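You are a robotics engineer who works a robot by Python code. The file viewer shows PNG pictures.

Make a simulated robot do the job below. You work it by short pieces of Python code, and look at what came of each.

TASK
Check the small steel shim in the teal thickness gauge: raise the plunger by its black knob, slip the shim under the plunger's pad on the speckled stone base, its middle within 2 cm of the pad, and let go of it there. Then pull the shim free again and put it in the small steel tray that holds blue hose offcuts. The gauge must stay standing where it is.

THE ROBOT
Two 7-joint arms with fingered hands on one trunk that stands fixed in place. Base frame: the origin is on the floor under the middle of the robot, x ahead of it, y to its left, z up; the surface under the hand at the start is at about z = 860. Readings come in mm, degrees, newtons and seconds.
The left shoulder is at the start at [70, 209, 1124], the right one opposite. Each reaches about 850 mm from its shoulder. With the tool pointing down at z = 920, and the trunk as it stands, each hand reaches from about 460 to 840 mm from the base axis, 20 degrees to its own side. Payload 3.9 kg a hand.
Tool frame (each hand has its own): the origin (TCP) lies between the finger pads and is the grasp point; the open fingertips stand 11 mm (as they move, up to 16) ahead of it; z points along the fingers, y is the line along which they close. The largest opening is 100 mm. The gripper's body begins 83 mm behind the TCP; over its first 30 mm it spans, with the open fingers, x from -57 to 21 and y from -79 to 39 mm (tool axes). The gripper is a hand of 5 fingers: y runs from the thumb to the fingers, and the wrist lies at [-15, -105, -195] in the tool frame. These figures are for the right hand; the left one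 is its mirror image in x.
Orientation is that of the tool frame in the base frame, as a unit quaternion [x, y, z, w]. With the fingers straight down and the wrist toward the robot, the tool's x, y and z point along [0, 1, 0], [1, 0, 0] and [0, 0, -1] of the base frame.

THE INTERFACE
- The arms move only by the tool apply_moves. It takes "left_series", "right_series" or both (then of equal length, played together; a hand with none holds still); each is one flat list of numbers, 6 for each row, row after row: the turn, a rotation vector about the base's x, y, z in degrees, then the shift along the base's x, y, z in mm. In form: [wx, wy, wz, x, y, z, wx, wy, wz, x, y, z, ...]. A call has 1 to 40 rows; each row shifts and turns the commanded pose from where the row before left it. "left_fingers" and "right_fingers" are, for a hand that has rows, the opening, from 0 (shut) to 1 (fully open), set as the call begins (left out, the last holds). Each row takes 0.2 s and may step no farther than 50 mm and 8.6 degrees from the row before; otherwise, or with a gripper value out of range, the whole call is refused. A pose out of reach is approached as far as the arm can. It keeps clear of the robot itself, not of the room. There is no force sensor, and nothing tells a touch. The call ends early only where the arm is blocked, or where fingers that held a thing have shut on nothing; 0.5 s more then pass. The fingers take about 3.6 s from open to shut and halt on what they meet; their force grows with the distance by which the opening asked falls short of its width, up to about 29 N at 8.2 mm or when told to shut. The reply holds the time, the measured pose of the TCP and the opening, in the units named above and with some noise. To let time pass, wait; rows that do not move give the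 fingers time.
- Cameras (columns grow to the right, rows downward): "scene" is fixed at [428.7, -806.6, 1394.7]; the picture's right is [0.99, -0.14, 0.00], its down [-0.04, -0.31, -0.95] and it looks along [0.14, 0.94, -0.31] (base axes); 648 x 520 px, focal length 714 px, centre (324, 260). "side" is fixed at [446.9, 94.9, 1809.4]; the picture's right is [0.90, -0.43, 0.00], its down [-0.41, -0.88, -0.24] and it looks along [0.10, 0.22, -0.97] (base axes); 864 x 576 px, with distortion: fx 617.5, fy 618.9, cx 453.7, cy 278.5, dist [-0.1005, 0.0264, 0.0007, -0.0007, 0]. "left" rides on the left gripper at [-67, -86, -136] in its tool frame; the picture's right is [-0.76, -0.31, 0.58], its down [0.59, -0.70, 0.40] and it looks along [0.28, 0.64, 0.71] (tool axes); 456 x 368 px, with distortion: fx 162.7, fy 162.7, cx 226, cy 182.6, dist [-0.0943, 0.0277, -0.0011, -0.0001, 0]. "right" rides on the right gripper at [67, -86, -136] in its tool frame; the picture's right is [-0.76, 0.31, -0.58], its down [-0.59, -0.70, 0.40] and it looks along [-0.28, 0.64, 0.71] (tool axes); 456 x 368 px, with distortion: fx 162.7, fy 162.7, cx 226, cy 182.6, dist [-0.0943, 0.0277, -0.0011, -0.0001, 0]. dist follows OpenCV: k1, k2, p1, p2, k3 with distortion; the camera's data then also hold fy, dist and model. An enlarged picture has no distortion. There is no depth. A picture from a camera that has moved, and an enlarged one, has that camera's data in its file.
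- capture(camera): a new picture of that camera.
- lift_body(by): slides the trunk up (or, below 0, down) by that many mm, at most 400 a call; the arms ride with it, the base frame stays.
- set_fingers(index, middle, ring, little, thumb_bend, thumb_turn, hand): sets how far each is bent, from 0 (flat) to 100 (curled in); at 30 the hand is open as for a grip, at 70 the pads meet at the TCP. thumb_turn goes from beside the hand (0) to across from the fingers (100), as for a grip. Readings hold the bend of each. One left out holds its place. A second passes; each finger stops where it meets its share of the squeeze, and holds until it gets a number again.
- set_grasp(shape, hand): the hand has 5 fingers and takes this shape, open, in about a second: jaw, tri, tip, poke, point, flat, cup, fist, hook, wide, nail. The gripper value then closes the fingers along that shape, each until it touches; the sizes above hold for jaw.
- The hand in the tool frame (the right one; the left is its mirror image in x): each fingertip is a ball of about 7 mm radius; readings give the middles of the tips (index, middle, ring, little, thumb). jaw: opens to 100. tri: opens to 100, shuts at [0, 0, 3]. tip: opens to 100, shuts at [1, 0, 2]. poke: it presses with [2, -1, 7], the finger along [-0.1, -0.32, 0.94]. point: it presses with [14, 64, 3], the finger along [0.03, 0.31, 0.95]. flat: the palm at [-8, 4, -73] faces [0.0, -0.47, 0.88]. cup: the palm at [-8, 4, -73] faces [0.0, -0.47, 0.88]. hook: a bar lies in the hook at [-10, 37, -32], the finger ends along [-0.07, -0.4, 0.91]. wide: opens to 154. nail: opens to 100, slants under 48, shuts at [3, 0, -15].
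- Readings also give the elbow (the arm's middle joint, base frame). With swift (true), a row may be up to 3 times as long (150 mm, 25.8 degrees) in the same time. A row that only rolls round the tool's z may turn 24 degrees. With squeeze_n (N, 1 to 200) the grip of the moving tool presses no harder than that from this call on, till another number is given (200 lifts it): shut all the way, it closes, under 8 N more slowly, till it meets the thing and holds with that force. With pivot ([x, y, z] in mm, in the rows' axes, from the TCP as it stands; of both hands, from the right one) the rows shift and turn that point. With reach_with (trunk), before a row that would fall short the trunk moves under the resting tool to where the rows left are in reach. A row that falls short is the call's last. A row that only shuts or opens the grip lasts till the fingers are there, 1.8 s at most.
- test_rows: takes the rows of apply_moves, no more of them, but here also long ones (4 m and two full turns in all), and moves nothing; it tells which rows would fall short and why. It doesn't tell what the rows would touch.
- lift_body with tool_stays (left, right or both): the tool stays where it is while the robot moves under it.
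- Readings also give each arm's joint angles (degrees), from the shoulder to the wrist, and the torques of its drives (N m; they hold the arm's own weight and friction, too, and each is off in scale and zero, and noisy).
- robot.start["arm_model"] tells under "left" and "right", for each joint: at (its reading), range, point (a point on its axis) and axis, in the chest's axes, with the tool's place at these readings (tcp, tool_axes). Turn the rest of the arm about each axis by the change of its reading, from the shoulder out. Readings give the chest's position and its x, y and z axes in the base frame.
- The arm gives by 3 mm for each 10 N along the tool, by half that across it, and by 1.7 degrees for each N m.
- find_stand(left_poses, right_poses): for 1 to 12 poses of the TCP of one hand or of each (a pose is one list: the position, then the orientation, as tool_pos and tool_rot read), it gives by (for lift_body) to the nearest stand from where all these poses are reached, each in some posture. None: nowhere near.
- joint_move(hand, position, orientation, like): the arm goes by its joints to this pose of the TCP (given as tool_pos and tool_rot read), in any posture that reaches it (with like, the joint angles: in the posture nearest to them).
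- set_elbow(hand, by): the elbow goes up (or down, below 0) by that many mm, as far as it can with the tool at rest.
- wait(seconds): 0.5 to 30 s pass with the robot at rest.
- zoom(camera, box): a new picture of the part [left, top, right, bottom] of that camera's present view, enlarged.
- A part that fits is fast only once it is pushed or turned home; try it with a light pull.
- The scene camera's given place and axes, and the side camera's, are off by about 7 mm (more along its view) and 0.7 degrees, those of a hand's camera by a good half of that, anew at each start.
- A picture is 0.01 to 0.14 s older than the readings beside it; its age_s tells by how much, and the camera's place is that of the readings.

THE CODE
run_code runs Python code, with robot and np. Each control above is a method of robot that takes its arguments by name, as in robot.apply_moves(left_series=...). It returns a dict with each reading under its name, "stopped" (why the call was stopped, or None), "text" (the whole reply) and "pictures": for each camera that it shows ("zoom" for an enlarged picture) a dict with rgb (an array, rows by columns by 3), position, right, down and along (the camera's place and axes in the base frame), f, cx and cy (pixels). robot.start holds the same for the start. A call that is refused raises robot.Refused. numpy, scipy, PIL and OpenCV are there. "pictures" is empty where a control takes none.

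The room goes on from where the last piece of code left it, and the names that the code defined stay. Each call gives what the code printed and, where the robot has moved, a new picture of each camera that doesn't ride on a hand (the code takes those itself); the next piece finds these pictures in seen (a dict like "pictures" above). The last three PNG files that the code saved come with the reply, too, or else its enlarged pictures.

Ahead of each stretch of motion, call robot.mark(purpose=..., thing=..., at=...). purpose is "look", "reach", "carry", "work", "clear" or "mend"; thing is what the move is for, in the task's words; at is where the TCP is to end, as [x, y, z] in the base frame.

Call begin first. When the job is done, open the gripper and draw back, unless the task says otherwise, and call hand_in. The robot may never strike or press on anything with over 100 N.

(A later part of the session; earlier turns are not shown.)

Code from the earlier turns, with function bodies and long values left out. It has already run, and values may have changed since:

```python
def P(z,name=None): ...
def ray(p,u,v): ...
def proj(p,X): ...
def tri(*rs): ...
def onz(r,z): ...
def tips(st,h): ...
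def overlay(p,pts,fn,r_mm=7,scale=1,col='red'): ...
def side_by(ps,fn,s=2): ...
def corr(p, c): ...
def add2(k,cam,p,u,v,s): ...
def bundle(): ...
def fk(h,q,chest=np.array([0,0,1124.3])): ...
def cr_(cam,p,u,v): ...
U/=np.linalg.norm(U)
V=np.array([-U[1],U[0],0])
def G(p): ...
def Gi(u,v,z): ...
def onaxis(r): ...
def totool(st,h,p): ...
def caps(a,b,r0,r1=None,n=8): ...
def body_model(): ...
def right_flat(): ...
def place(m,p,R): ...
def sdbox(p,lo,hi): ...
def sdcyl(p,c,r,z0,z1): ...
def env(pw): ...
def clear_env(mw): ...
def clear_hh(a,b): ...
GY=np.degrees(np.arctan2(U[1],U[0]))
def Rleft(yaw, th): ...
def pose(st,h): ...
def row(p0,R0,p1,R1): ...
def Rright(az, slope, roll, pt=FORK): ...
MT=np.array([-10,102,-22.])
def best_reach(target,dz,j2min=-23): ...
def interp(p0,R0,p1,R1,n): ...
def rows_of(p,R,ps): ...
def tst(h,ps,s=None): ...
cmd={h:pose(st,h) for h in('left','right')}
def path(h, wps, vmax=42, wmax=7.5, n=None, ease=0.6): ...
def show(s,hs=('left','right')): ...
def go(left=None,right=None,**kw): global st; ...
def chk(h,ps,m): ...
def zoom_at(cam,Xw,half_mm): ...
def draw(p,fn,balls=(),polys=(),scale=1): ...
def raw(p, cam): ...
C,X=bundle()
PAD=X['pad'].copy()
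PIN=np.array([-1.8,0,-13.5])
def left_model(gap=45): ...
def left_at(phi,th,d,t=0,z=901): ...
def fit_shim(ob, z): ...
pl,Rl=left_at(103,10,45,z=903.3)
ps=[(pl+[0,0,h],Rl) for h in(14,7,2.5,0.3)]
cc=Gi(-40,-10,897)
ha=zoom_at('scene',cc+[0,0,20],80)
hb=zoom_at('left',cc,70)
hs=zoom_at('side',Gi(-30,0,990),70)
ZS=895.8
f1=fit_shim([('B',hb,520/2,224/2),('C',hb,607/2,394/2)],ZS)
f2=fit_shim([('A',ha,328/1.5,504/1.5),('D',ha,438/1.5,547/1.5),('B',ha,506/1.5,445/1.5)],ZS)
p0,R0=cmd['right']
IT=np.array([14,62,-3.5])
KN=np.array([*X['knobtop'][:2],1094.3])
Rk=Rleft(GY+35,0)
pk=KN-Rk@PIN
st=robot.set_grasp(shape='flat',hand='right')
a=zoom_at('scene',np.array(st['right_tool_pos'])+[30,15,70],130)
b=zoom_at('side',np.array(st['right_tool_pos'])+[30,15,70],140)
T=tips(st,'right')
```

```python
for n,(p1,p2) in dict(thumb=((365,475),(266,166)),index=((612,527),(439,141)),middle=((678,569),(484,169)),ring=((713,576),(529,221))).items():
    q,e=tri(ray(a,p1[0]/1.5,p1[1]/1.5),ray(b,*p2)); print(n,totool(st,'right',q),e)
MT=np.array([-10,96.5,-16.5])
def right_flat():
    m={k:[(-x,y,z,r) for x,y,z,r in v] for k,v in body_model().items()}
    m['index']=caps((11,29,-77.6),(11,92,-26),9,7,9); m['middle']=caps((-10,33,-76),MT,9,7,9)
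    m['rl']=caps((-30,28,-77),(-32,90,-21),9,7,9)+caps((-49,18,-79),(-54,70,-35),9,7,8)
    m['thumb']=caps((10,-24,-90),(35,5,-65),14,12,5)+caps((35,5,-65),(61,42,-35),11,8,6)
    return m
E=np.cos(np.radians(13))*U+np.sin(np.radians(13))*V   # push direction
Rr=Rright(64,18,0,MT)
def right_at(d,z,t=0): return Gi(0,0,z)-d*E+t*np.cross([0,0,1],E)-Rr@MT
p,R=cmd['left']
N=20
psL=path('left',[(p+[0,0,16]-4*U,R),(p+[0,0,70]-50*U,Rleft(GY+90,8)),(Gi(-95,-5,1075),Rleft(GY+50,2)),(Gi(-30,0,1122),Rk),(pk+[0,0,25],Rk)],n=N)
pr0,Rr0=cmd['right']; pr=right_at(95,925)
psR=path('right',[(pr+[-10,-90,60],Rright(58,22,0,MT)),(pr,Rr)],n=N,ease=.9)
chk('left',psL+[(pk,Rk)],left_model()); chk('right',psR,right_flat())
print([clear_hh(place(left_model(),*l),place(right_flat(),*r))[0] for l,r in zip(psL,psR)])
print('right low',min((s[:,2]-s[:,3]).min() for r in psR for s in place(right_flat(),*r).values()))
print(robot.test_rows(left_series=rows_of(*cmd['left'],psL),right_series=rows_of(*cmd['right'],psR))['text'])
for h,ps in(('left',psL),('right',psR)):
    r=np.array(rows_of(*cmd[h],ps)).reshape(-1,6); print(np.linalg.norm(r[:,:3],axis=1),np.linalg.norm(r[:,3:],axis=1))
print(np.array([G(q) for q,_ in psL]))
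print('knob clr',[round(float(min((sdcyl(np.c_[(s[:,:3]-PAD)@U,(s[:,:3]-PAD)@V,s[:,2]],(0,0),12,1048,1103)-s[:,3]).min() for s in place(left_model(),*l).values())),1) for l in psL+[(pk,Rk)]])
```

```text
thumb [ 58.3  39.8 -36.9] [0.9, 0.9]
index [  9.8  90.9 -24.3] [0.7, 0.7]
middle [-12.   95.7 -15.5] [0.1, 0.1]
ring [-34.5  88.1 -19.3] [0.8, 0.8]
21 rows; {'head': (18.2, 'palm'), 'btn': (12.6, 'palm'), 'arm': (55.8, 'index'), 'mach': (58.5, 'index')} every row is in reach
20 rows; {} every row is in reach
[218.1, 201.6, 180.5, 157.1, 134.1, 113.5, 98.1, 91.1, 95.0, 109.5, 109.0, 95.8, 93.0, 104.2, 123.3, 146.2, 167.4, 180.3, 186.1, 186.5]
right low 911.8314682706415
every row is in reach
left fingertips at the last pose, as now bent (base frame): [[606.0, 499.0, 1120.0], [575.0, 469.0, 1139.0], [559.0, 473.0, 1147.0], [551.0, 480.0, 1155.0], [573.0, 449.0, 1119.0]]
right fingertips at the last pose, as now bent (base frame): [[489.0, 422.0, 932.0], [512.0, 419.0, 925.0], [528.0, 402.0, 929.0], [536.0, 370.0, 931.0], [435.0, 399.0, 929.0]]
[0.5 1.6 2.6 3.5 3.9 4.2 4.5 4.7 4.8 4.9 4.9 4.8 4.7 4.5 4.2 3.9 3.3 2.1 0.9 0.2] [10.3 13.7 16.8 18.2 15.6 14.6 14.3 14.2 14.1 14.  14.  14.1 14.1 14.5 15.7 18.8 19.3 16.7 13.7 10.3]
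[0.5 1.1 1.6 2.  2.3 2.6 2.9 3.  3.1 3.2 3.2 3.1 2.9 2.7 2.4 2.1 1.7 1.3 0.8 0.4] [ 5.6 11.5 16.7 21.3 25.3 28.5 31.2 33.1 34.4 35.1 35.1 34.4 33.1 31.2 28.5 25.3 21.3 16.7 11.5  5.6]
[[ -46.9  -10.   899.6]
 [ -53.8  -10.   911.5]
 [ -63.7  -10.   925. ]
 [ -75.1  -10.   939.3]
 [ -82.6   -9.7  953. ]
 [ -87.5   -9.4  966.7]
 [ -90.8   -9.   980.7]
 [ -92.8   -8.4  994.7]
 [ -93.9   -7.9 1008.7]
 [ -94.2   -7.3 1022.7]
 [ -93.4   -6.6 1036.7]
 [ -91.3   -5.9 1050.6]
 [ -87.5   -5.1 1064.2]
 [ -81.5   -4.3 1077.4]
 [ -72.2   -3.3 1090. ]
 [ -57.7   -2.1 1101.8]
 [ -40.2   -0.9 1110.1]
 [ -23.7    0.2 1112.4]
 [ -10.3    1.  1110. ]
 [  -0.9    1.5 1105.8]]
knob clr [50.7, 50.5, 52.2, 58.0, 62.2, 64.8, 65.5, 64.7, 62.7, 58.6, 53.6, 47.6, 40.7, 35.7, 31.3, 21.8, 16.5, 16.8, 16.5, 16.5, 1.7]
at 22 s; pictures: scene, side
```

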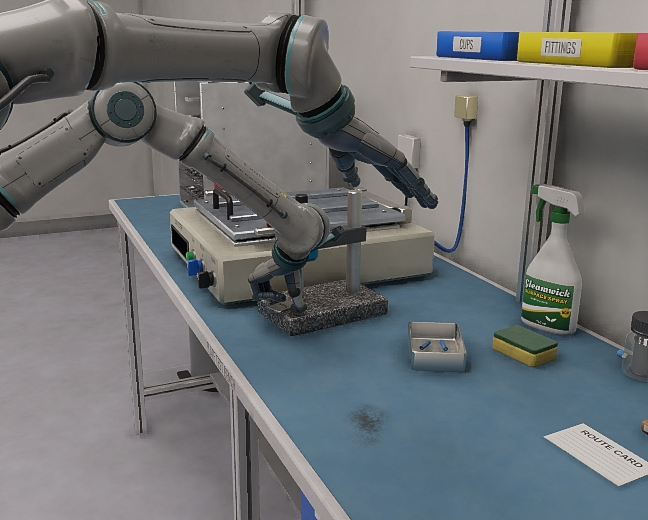

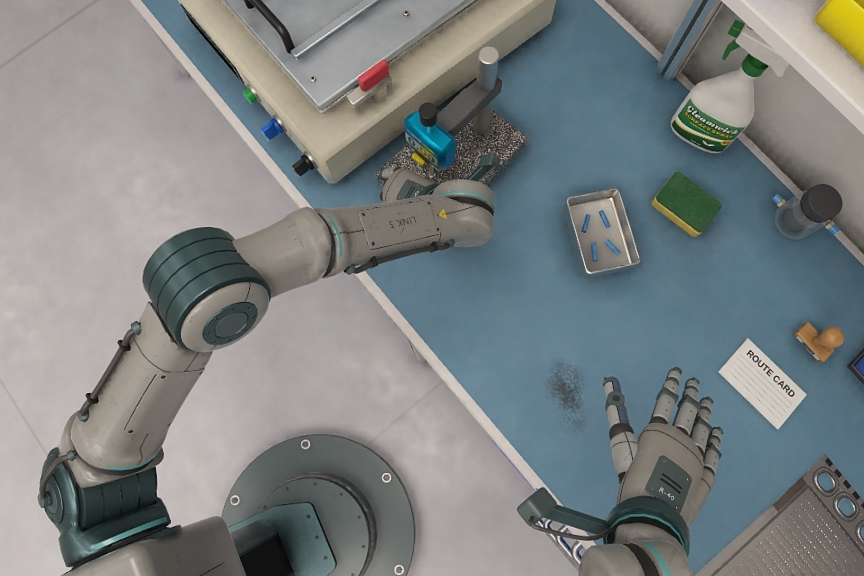

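```python
MT=np.array([-11,96,-15.7]); pr=right_at(95,922)
N=18
psL=path('left',[(p+[0,0,16]-4*U,R),(p+[0,0,70]-50*U,Rleft(GY+90,8)),(Gi(-95,-5,1075),Rleft(GY+50,2)),(Gi(-30,0,1122),Rk),(pk+[0,0,22],Rk)],n=N)
psR=path('right',[(pr+[-10,-90,60],Rright(58,22,0,MT)),(pr,Rr)],n=N,ease=.9)
go(left=psL,right=psR,left_fingers=0.39)
a=zoom_at('scene',KN+[0,0,10],80); b=zoom_at('left',KN+[0,0,15],55); cR=zoom_at('right',Gi(-50,-10,900),90)
kn=[[KN[0]+12*np.cos(t),KN[1]+12*np.sin(t),1102.7] for t in np.linspace(0,2*np.pi,24)]
draw(a,'a.png',tips(st,'left')[[0,4]],[kn],1.5); draw(b,'b.png',[],[kn],2); draw(cR,'c.png',tips(st,'right')[[1]],[],2)
```

```text
["left joints allow a turn about the tool's z of: [110.0, -70.0]", "right joints allow a turn about the tool's z of: [50.0, -20.0]"]
t 26.8 stopped None chest [0.1, 0.7, 1123.0]
left pos [ 588.6  474.5 1101.2] err [ 0.2 -0.7 -1.6] rot err [-0.1 -0.2  0. ] gap 38.7 bend [66.0, 91.0, 94.0, 96.0, 45.0, 100.0]
  tips [[-1.7, 25.4, -14.2], [9.2, -12.0, -32.4], [24.0, -17.1, -40.9], [35.0, -15.7, -49.6], [-2.3, -27.2, -13.6]]
  q [159.1, 25.1, -5.1, 81.0, -38.8, -63.2, 80.9] tau [15.89, -9.4, 4.89, -8.34, -0.72, 0.31, 0.08] elbow [189.8, 333.3, 1351.6]
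right pos [464.3 350.9 869.3] err [-1.3 -0.3  0. ] rot err [-0.3  0.  -0.1] gap 0.0 bend [0.0, 1.0, 0.0, 0.0, 70.0, 0.0]
  tips [[12.3, 92.6, -26.9], [-11.1, 100.8, -22.6], [-31.7, 93.9, -26.0], [-55.3, 72.3, -37.9], [40.1, 56.0, -44.3]]
  q [87.8, -9.8, 72.9, 76.7, -135.9, -29.5, 71.8] tau [14.51, -0.58, 8.94, -0.74, -0.36, 0.15, 0.16] elbow [348.9, -131.3, 1101.1]
at 27 s; pictures: scene, side, a.png, b.png, c.png
```

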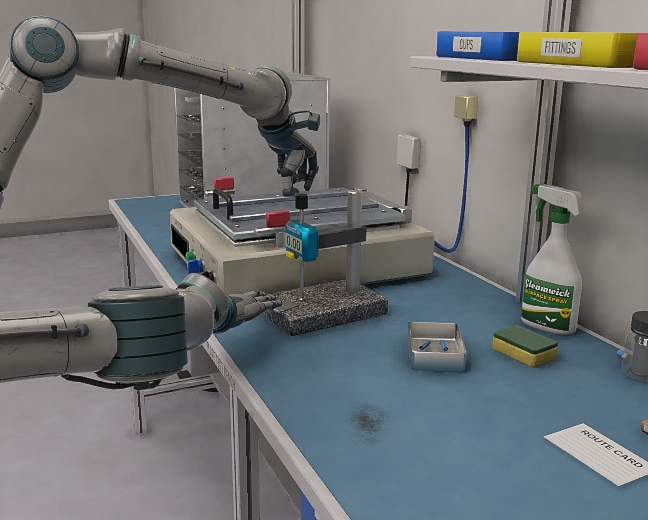

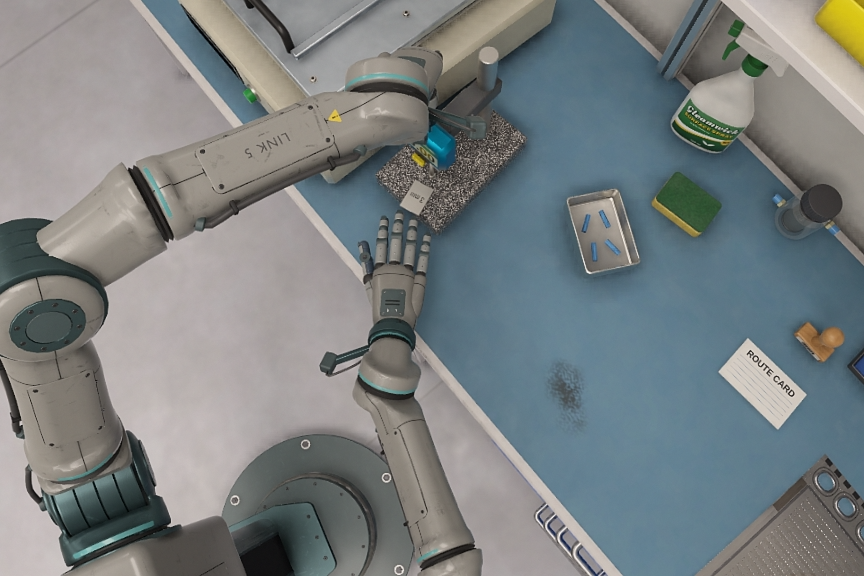

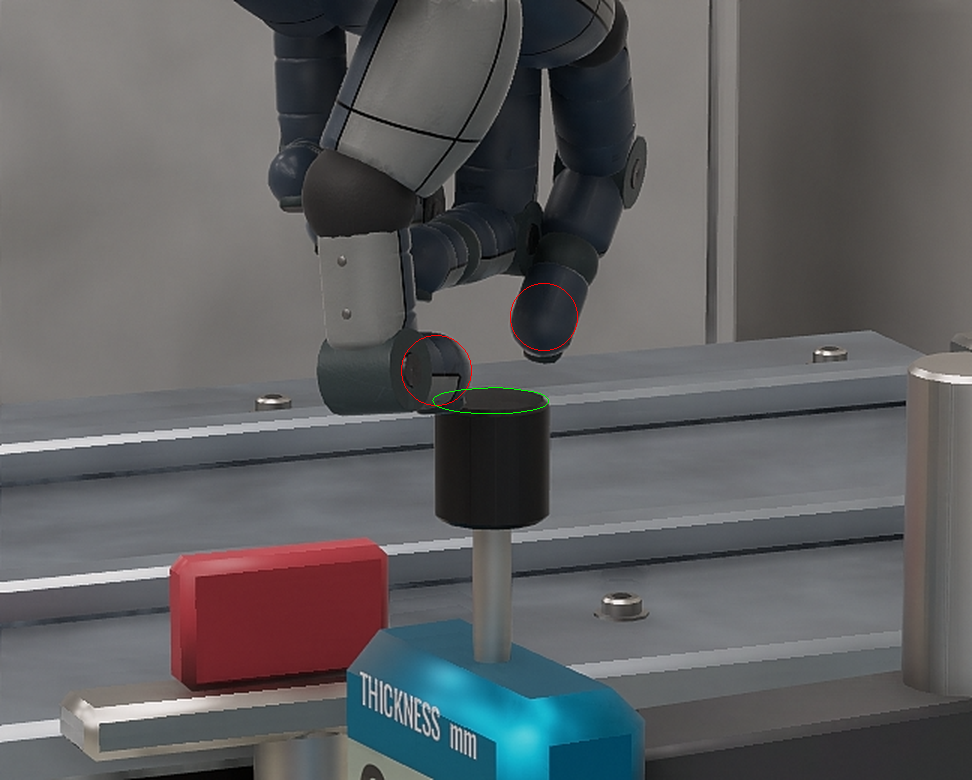

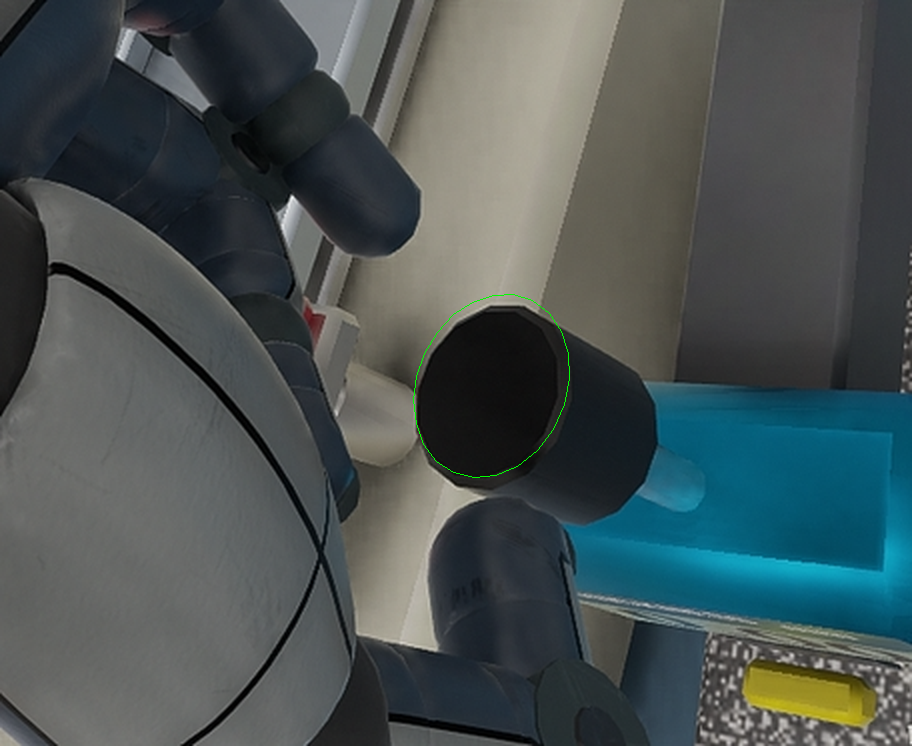

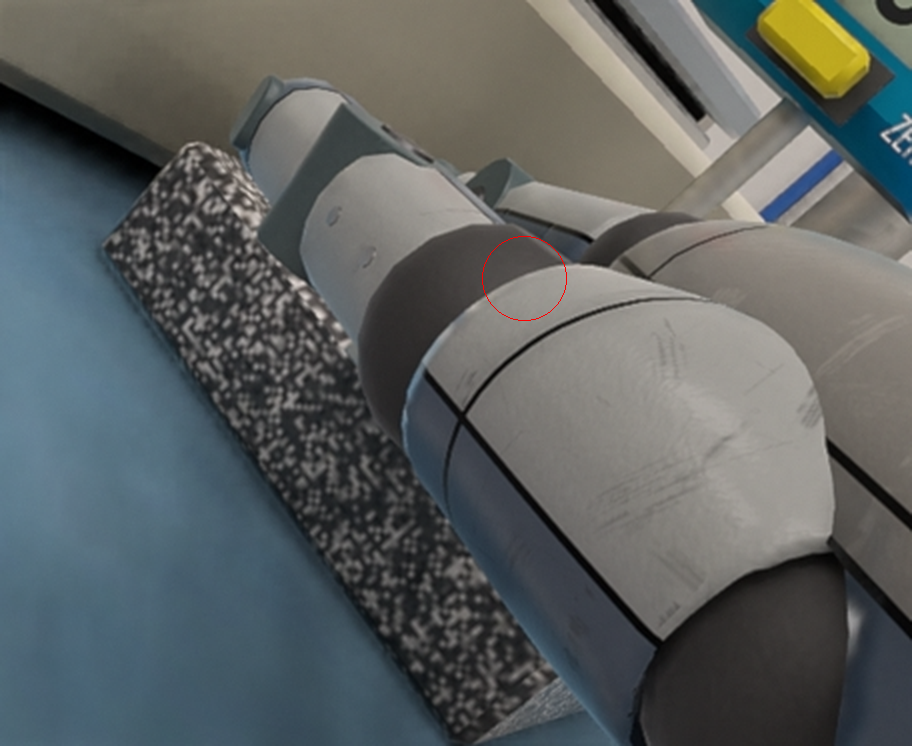

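```python
pk2=pk+[-0.5,0,0.8]
go(left=path('left',[(pk2,Rk)],n=3))
go(left=[cmd['left']],left_fingers=0.0,squeeze_n=9)
tau0=np.array(st['left_joint torques'])
a=zoom_at('scene',KN+[0,0,-30],100); b=zoom_at('left',KN+[0,0,5],55); cS=zoom_at('side',Gi(-55,-12,900),90)
draw(a,'a.png',[],[kn],1.5); draw(b,'b.png',[],[kn],2); draw(cS,'c.png',tips(st,'right')[[0,1,2]])
```

```text
["left joints allow a turn about the tool's z of: [120.0, -70.0]"]
t 27.8 stopped None chest [0.2, 0.6, 1123.0]
left pos [ 588.   474.8 1081.8] err [ 0.1 -0.4  0.2] rot err [-0.1 -0.2  0. ] gap 38.7 bend [66.0, 91.0, 94.0, 96.0, 45.0, 100.0]
  tips [[-1.7, 25.4, -14.2], [9.2, -12.0, -32.4], [24.0, -17.1, -40.9], [35.0, -15.7, -49.6], [-2.3, -27.2, -13.6]]
  q [158.1, 24.6, -6.3, 83.2, -40.6, -59.6, 82.1] tau [15.8, -9.55, 4.84, -8.29, -0.74, 0.3, 0.04] elbow [194.7, 329.5, 1354.0]
["left joints allow a turn about the tool's z of: [120.0, -70.0]"]
t 29.5 stopped None chest [-0.2, 0.6, 1123.1]
left pos [ 587.5  475.1 1082.2] err [-0.4 -0.1  0.6] rot err [-0.1 -0.2  0.1] gap 18.8 bend [73.0, 96.0, 97.0, 100.0, 47.0, 100.0]
  tips [[-2.2, 16.1, -13.7], [8.6, -14.8, -38.7], [23.1, -17.6, -46.3], [31.0, -17.1, -55.7], [-3.0, -18.6, -15.2]]
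  q [158.1, 24.7, -6.3, 83.1, -40.5, -59.7, 82.1] tau [15.76, -8.61, 6.26, -8.59, -0.43, 0.41, 0.02] elbow [193.3, 332.8, 1355.4]
at 29 s; pictures: scene, side, a.png, b.png, c.png
```

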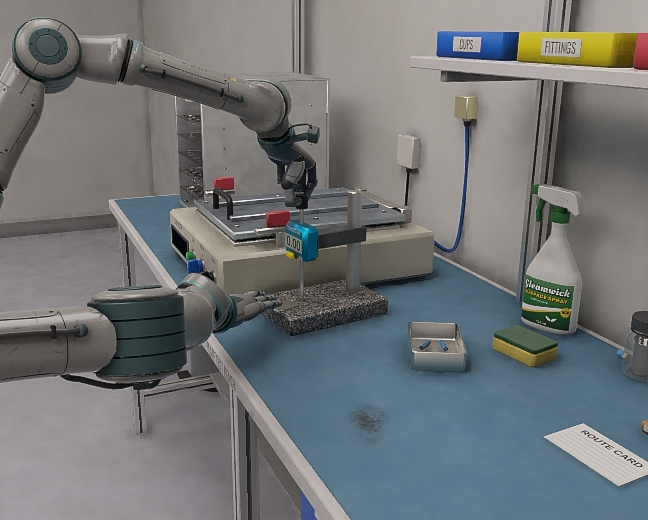

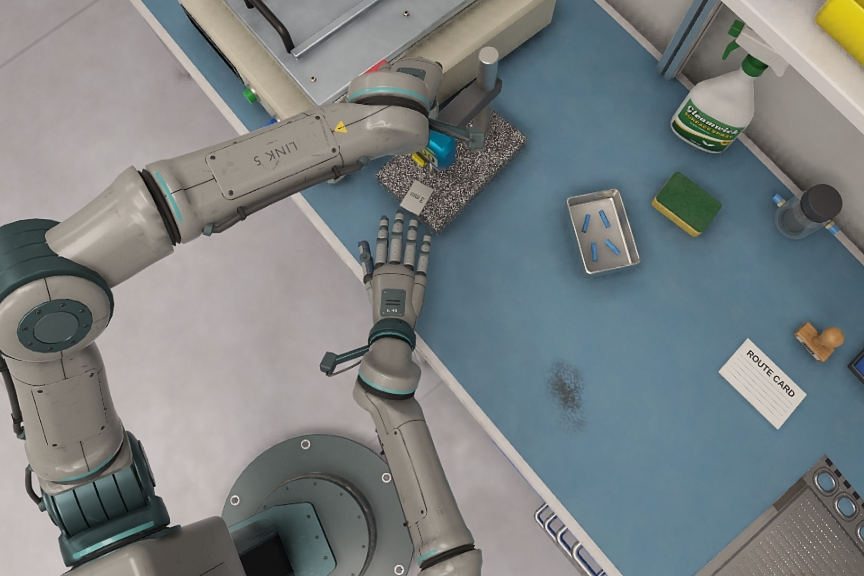

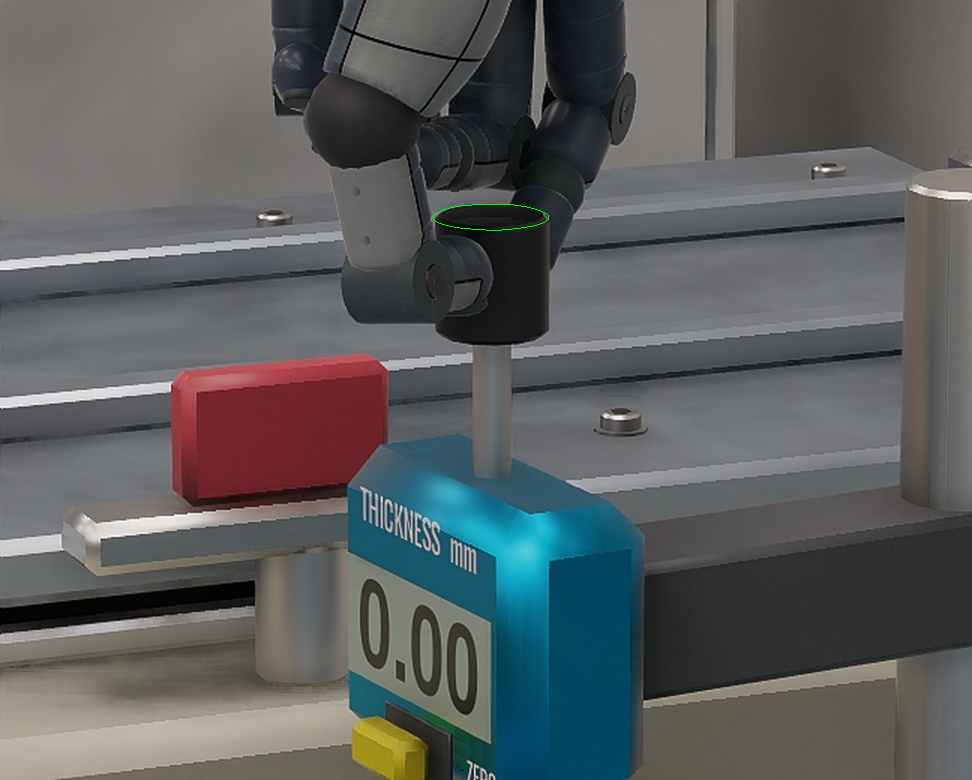

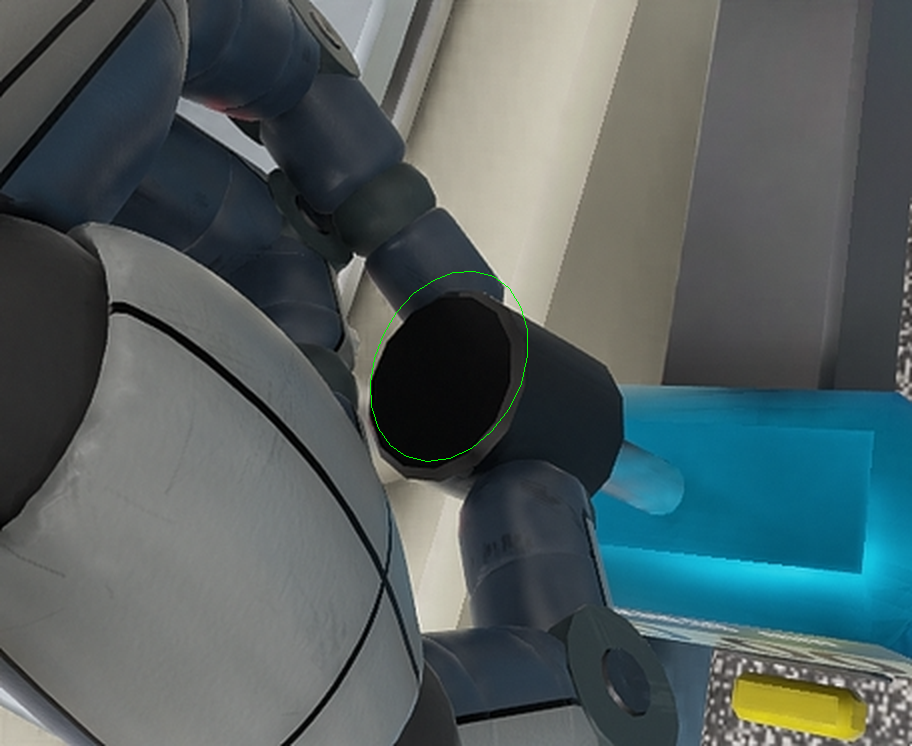

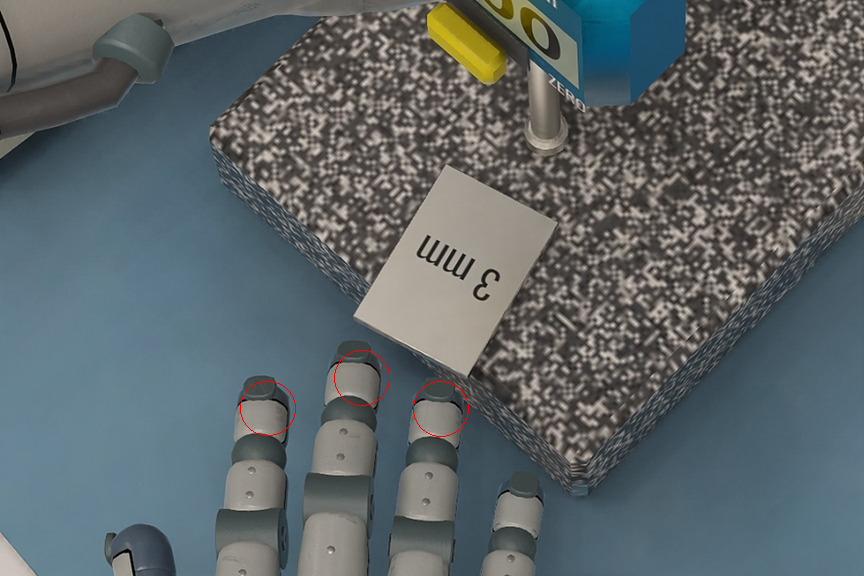

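```python
f3=fit_shim([('A',cS,355,316),('B',cS,448,165),('C',cS,558,222),('D',cS,467,375)],ZS)
padS=onz(ray(cS,546,133),898.5)
print(G(f3[0]),f3[1]-GY,f3[2],'pad',G(padS))
a=zoom_at('scene',Gi(-60,-12,910),90); draw(a,'a.png',tips(st,'right')[:4],[],1.5)
MT=np.array([-11,100.8,-22.6])
for az,sl in[(62,14),(64,12),(64,14),(66,12),(66,14),(68,14),(66,16)]:
    ok=None; Rt=Rright(az,sl,0,MT)
    for d in range(36,8,-2):
        ps=[(Gi(0,0,902)-dd*E-Rt@MT,Rt) for dd in (60,50,40,d)]
        r=robot.test_rows(right_series=rows_of(*cmd['right'],ps))['text']
        if r.startswith('every'): ok=d
        else: break
    print(az,sl,ok,(np.array(st['right_fingertips'])-MT)@Rt[2],r[:110])
```

```text
[-45.3  -9.3 895.8] 13.679760780284749 0.35 pad [ -1.4  -0.8 898.5]
62 14 26 [ 0.2  0.   0.1  1.5 -0.2] right hand would fall short: row 4 (row 4: the arm would meet the robot's body; short by 8.0 mm and 0.0 degree
64 12 26 [-0.1  0.  -0.2  0.3 -2. ] right hand would fall short: row 4 (row 4: the arm would meet the robot's body; short by 6.0 mm and 0.0 degree
64 14 26 [ 0.2  0.   0.1  1.5 -0.2] right hand would fall short: row 4 (row 4: the arm would meet the robot's body; short by 11.0 mm and 0.0 degre
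66 12 26 [-0.1  0.  -0.2  0.3 -2. ] right hand would fall short: row 4 (row 4: the arm would meet the robot's body; short by 9.0 mm and 0.0 degree
66 14 26 [ 0.2  0.   0.1  1.5 -0.2] right hand would fall short: row 4 (row 4: the arm would meet the robot's body; short by 10.0 mm and 0.0 degre
68 14 28 [ 0.2  0.   0.1  1.5 -0.2] right hand would fall short: row 4 (row 4: joint 2 at its end (1 is at the shoulder); short by 13.0 mm and 0.0
66 16 26 [0.5 0.  0.4 2.6 1.5] right hand would fall short: row 4 (row 4: the arm would meet the robot's body; short by 10.0 mm and 0.0 degre
at 29 s; pictures: scene, side, a.png
```

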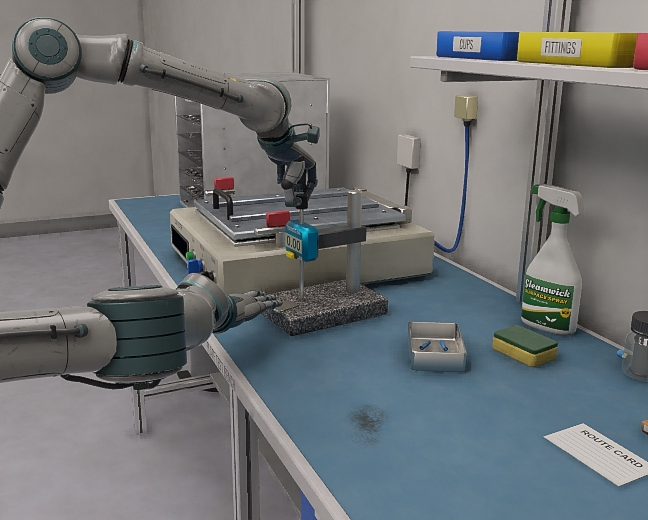

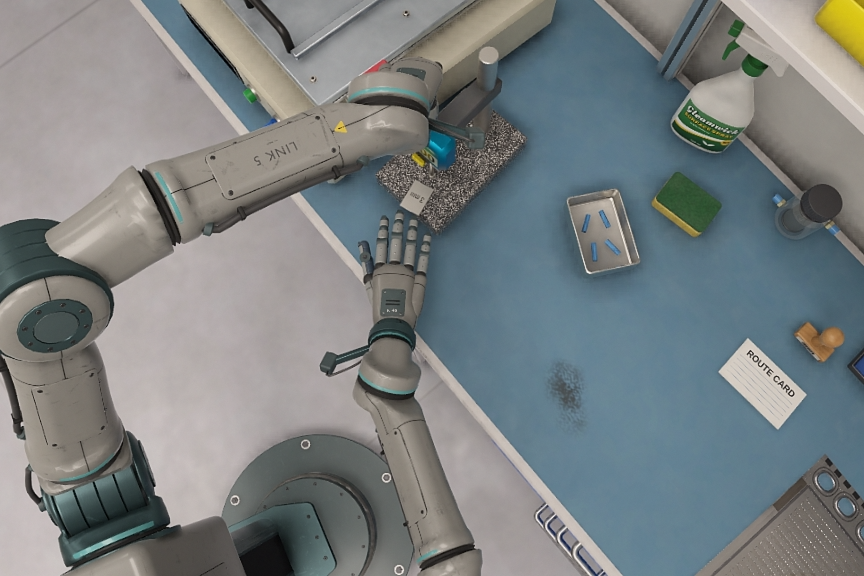

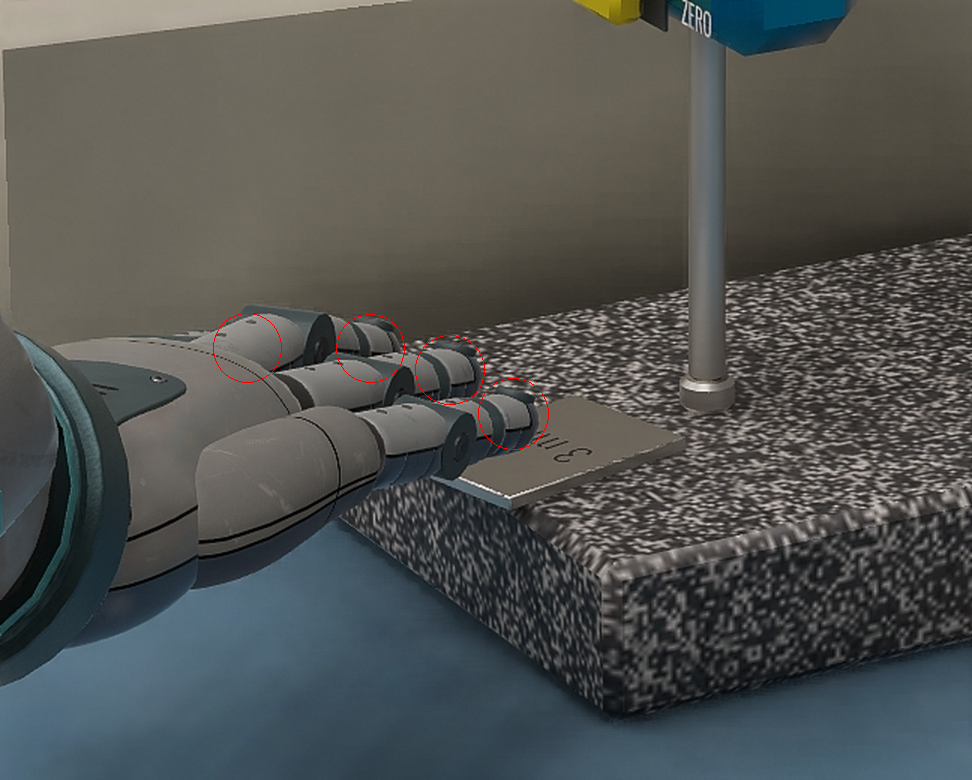

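```python
robot.mark(purpose='reach',thing='small steel shim',at=[float(v) for v in right_at(82,901)])
st=robot.set_fingers(middle=10,hand='right'); show(st)
a=zoom_at('scene',Gi(-70,-14,905),80); cS=zoom_at('side',Gi(-55,-12,900),90)
T=tips(st,'right'); print([G(t) for t in T])
draw(a,'a.png',T[[1]],[],1.5); draw(cS,'c.png',T[[1]])
```

```text
t 30.4 stopped None chest [-0.2, 0.7, 1123.1]
left pos [ 587.5  475.  1082.3] err [-0.4 -0.2  0.7] rot err [-0.1 -0.3  0.1] gap 18.5 bend [73.0, 100.0, 100.0, 100.0, 47.0, 100.0]
  tips [[-2.2, 16.1, -13.7], [7.9, -16.8, -48.1], [22.5, -19.6, -53.4], [30.6, -16.4, -63.2], [-3.0, -18.6, -15.2]]
  q [158.1, 24.8, -6.2, 83.1, -40.4, -59.7, 82.0] tau [15.16, -8.87, 5.98, -8.5, -0.44, 0.45, 0.05] elbow [193.3, 332.8, 1355.4]
right pos [465.4 349.1 869.6] err [-0.2 -2.1  0.3] rot err [-0.3 -0.1 -0.2] gap 34.2 bend [0.0, 10.0, 0.0, 0.0, 70.0, 0.0]
  tips [[11.6, 93.0, -27.3], [-11.3, 88.8, -9.3], [-31.4, 93.8, -28.0], [-55.1, 73.4, -38.6], [40.1, 56.0, -44.3]]
  q [87.8, -9.9, 72.8, 76.4, -135.9, -29.4, 71.8] tau [14.85, -1.98, 8.86, -0.69, -0.27, 0.28, 0.16] elbow [349.5, -131.4, 1104.1]
[array([-113.7,  -10.7,  931.3]), array([-96.3, -26.1, 913.4]), array([-85.5, -43.1, 932.7]), array([-87.5, -76. , 934.6]), array([-163.2,  -15.4,  932. ])]
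at 30 s; pictures: scene, side, a.png, c.png
```

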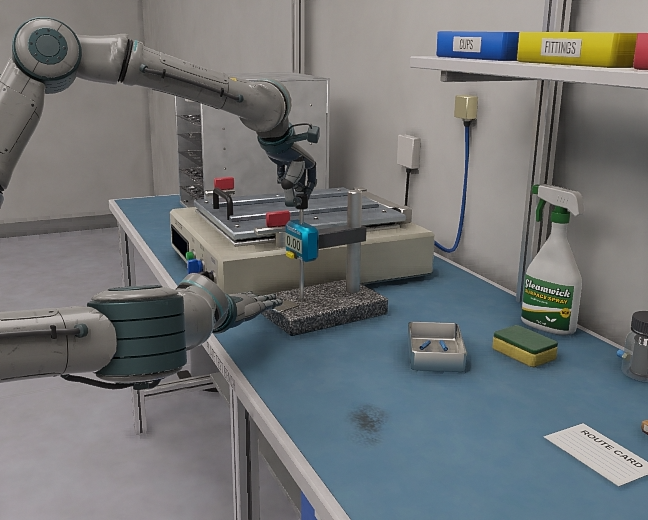

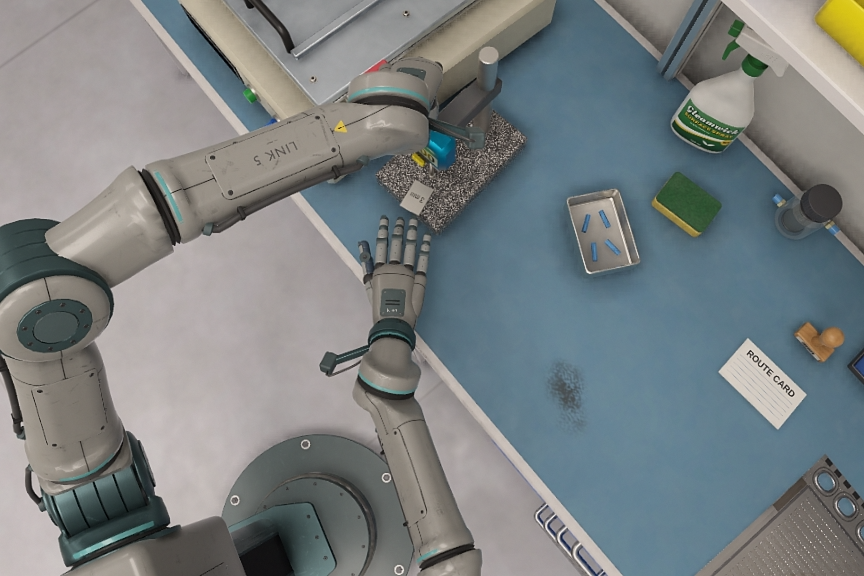

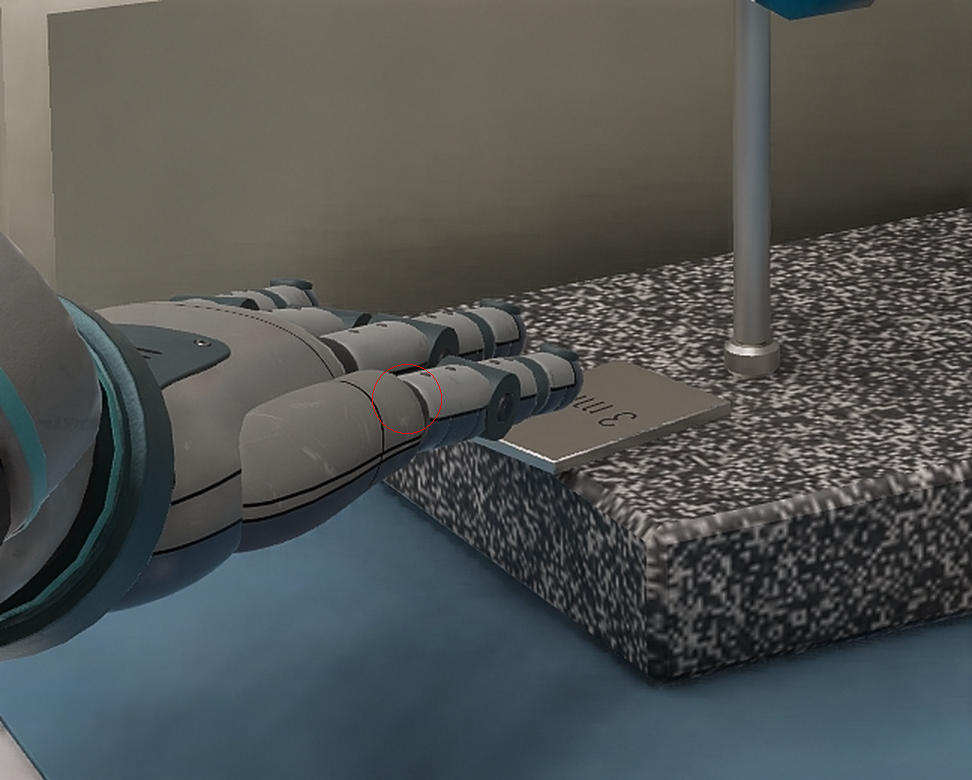

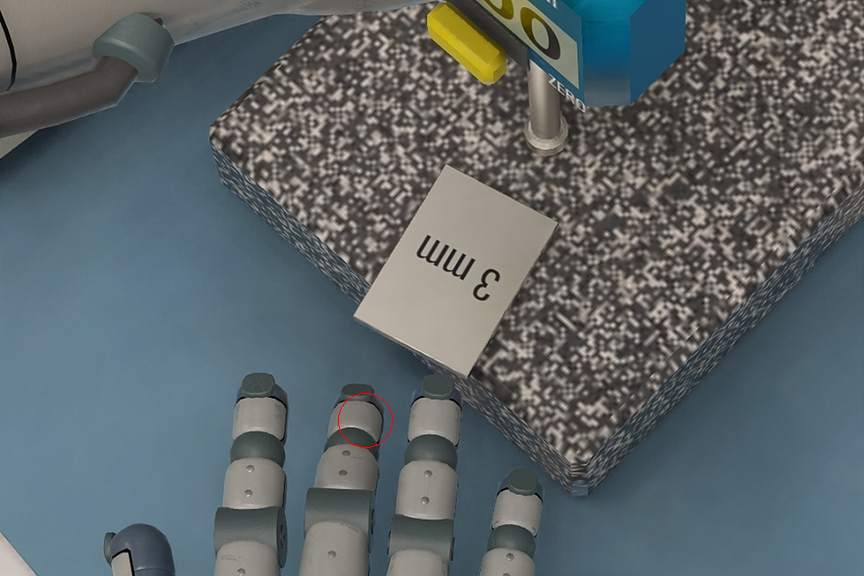

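```python
MT=np.array([-11.2,88.8,-9.3]); OFF=np.array([-1.8,0.9,0])
Rr=Rright(64,17,0,MT)
sc=f3[0].copy(); E=(padS-sc);E[2]=0; D0=np.linalg.norm(E); E/=D0; print(D0,np.degrees(np.arctan2(E[1],E[0]))-GY)
def right_at(d,z,t=0): return np.array([padS[0],padS[1],z])-d*E+t*np.cross([0,0,1],E)-OFF-Rr@MT
psR=path('right',[(right_at(88,902),Rr),(right_at(79,900.3),Rr)],n=5)
print(robot.test_rows(right_series=rows_of(*cmd['right'],psR+[(right_at(d,900.3),Rr) for d in(70,60,50,40,34,30)]))['text'])
robot.mark(purpose='work',thing='black knob of the plunger',at=[float(v) for v in pk2+[0,0,12]])
go(left=path('left',[(pk2+[0,0,12],Rk)],n=5),right=psR)
print(np.array(st['left_joint torques'])-tau0)
T=tips(st,'right'); print(G(T[1]))
a=zoom_at('scene',Gi(-20,0,1000),170); cS=zoom_at('side',Gi(-55,-12,900),90); cR=zoom_at('right',Gi(-50,-10,900),70)
draw(a,'a.png',[],[],1.5); draw(cS,'b.png',T[[1]]); draw(cR,'c.png',T[[1]],[],2)
```

```text
44.74172666572683 10.838464974755173
every row is in reach
right fingertips at the last pose, as now bent (base frame): [[543.0, 462.0, 918.0], [565.0, 455.0, 901.0], [582.0, 443.0, 918.0], [592.0, 411.0, 920.0], [499.0, 438.0, 916.0]]
["left joints allow a turn about the tool's z of: [110.0, -70.0]", "right joints allow a turn about the tool's z of: [40.0, -20.0]"]
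t 31.9 stopped None chest [-0.3, 0.7, 1123.9]
left pos [ 587.3  474.2 1094.1] err [-0.6 -1.   0.5] rot err [-0.1 -0.3  0.1] gap 18.2 bend [73.0, 100.0, 100.0, 100.0, 47.0, 100.0]
  tips [[-2.2, 16.1, -13.7], [7.9, -16.8, -48.1], [22.5, -19.6, -53.4], [30.6, -16.4, -63.2], [-3.0, -18.6, -15.2]]
  q [158.6, 25.6, -5.0, 81.8, -40.2, -62.2, 82.0] tau [15.59, -9.5, 6.1, -9.83, -0.75, 0.74, 0.09] elbow [192.3, 335.9, 1358.3]
right pos [481.2 366.  851.3] err [ 0.4 -0.6 -0.7] rot err [-0.1 -0.1 -0.2] gap 34.2 bend [0.0, 10.0, 0.0, 0.0, 70.0, 0.0]
  tips [[11.7, 92.9, -27.8], [-11.3, 88.8, -9.3], [-31.4, 93.8, -28.0], [-55.1, 73.4, -38.6], [40.1, 56.0, -44.3]]
  q [81.6, -12.5, 73.5, 68.5, -144.6, -23.9, 71.2] tau [14.71, -3.59, 7.9, -0.61, -0.16, 0.29, 0.08] elbow [340.4, -116.8, 1075.6]
[-0.2 -0.9 -0.2 -1.2 -0.3  0.3  0.1]
[-77.4 -18.2 899.6]
at 32 s; pictures: scene, side, a.png, b.png, c.png
```

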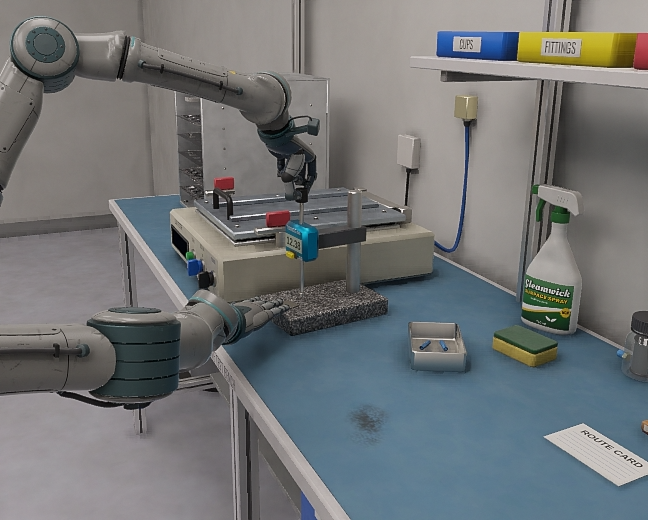

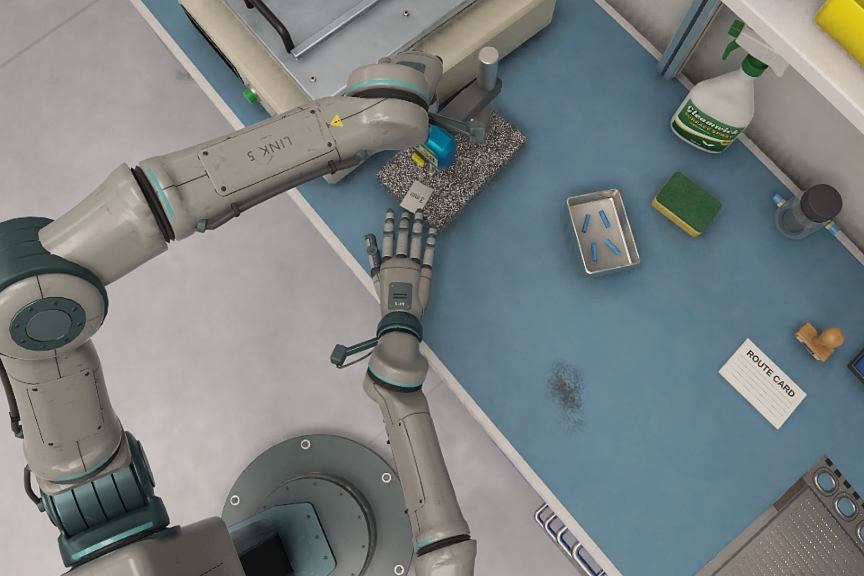

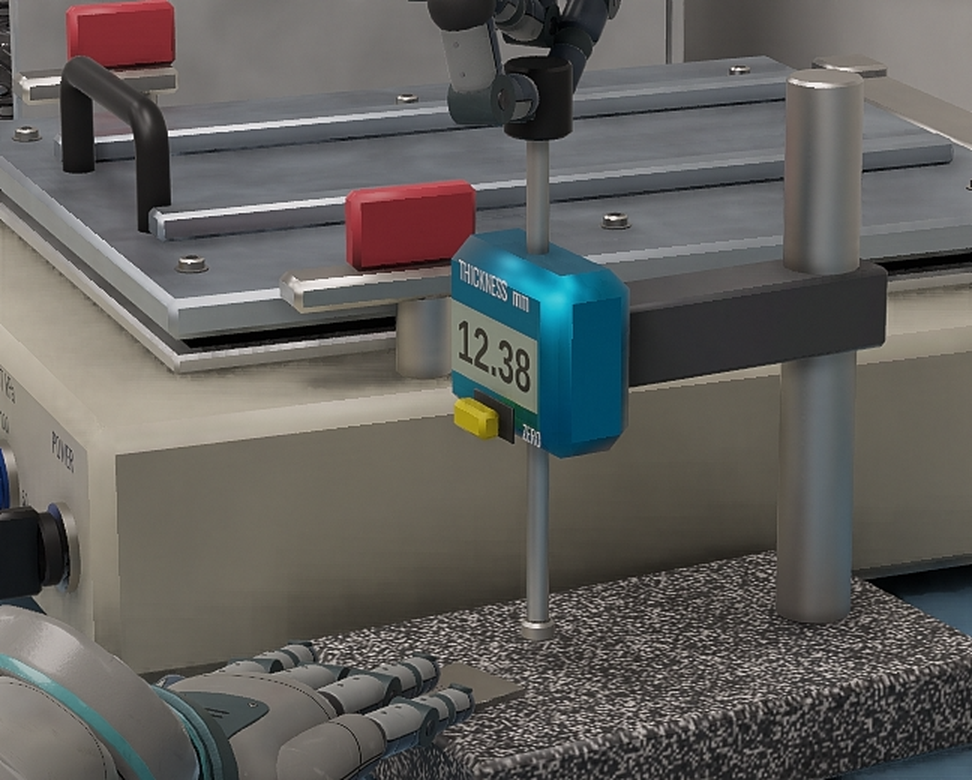

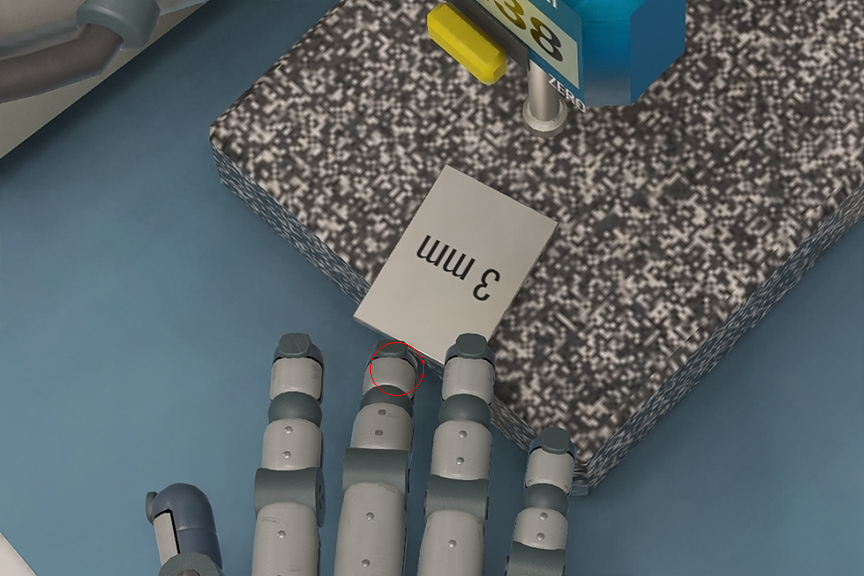

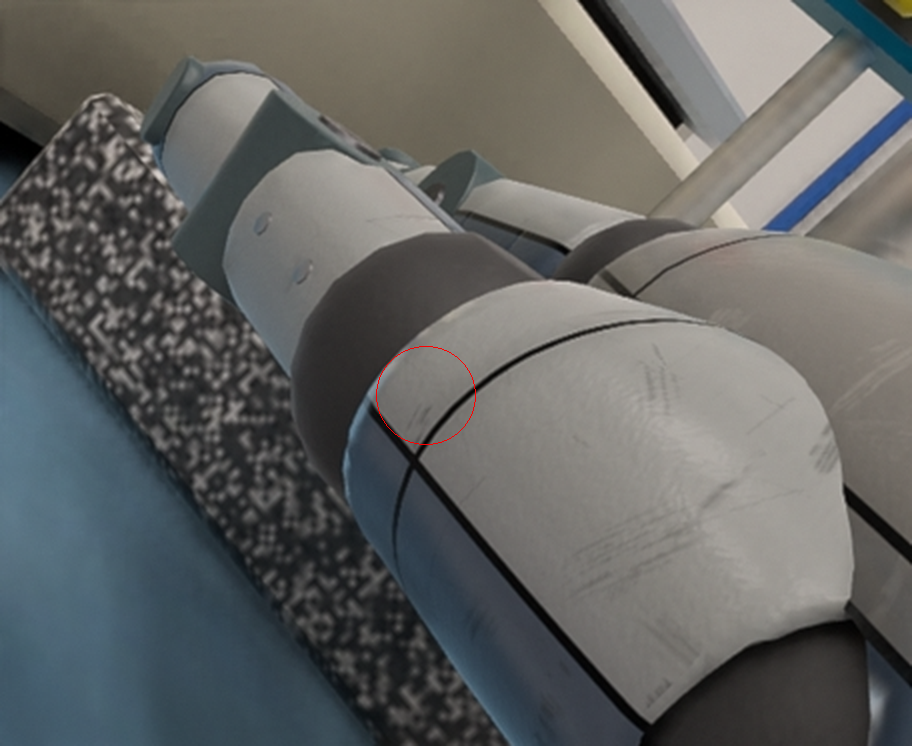

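```python
tg=right_at(41,901.0)
robot.mark(purpose='work',thing='small steel shim',at=[float(v) for v in tg])
go(right=path('right',[(right_at(68,901.0),Rr),(tg,Rr)],n=7))
T=tips(st,'right'); print(G(T[1]))
a=zoom_at('scene',Gi(-20,0,950),110); cS=zoom_at('side',Gi(-55,-12,900),90); cL=zoom_at('left',Gi(-35,-10,900),70)
draw(a,'a.png',[],[],1.5); draw(cS,'b.png',T[[1]]); draw(cL,'c.png',T[[1]],[],2)
```

```text
["right joints allow a turn about the tool's z of: [20.0, 0.0]"]
t 33.7 stopped None chest [-0.5, 0.6, 1123.9]
right pos [512.8 386.9 854.3] err [ 0.2 -0.5  1.6] rot err [ 0.  -0.2 -0.2] gap 34.2 bend [0.0, 11.0, 0.0, 0.0, 70.0, 0.0]
  tips [[11.7, 92.9, -27.8], [-11.9, 87.9, -9.1], [-31.4, 93.8, -28.0], [-55.1, 73.4, -38.6], [40.1, 56.0, -44.3]]
  q [85.9, -21.5, 65.5, 53.4, -133.6, -13.2, 65.2] tau [14.55, -1.84, 6.08, -1.98, -0.08, 0.17, 0.16] elbow [326.1, -75.8, 1093.5]
[-40.4 -11.8 902.2]
at 34 s; pictures: scene, side, a.png, b.png, c.png
```

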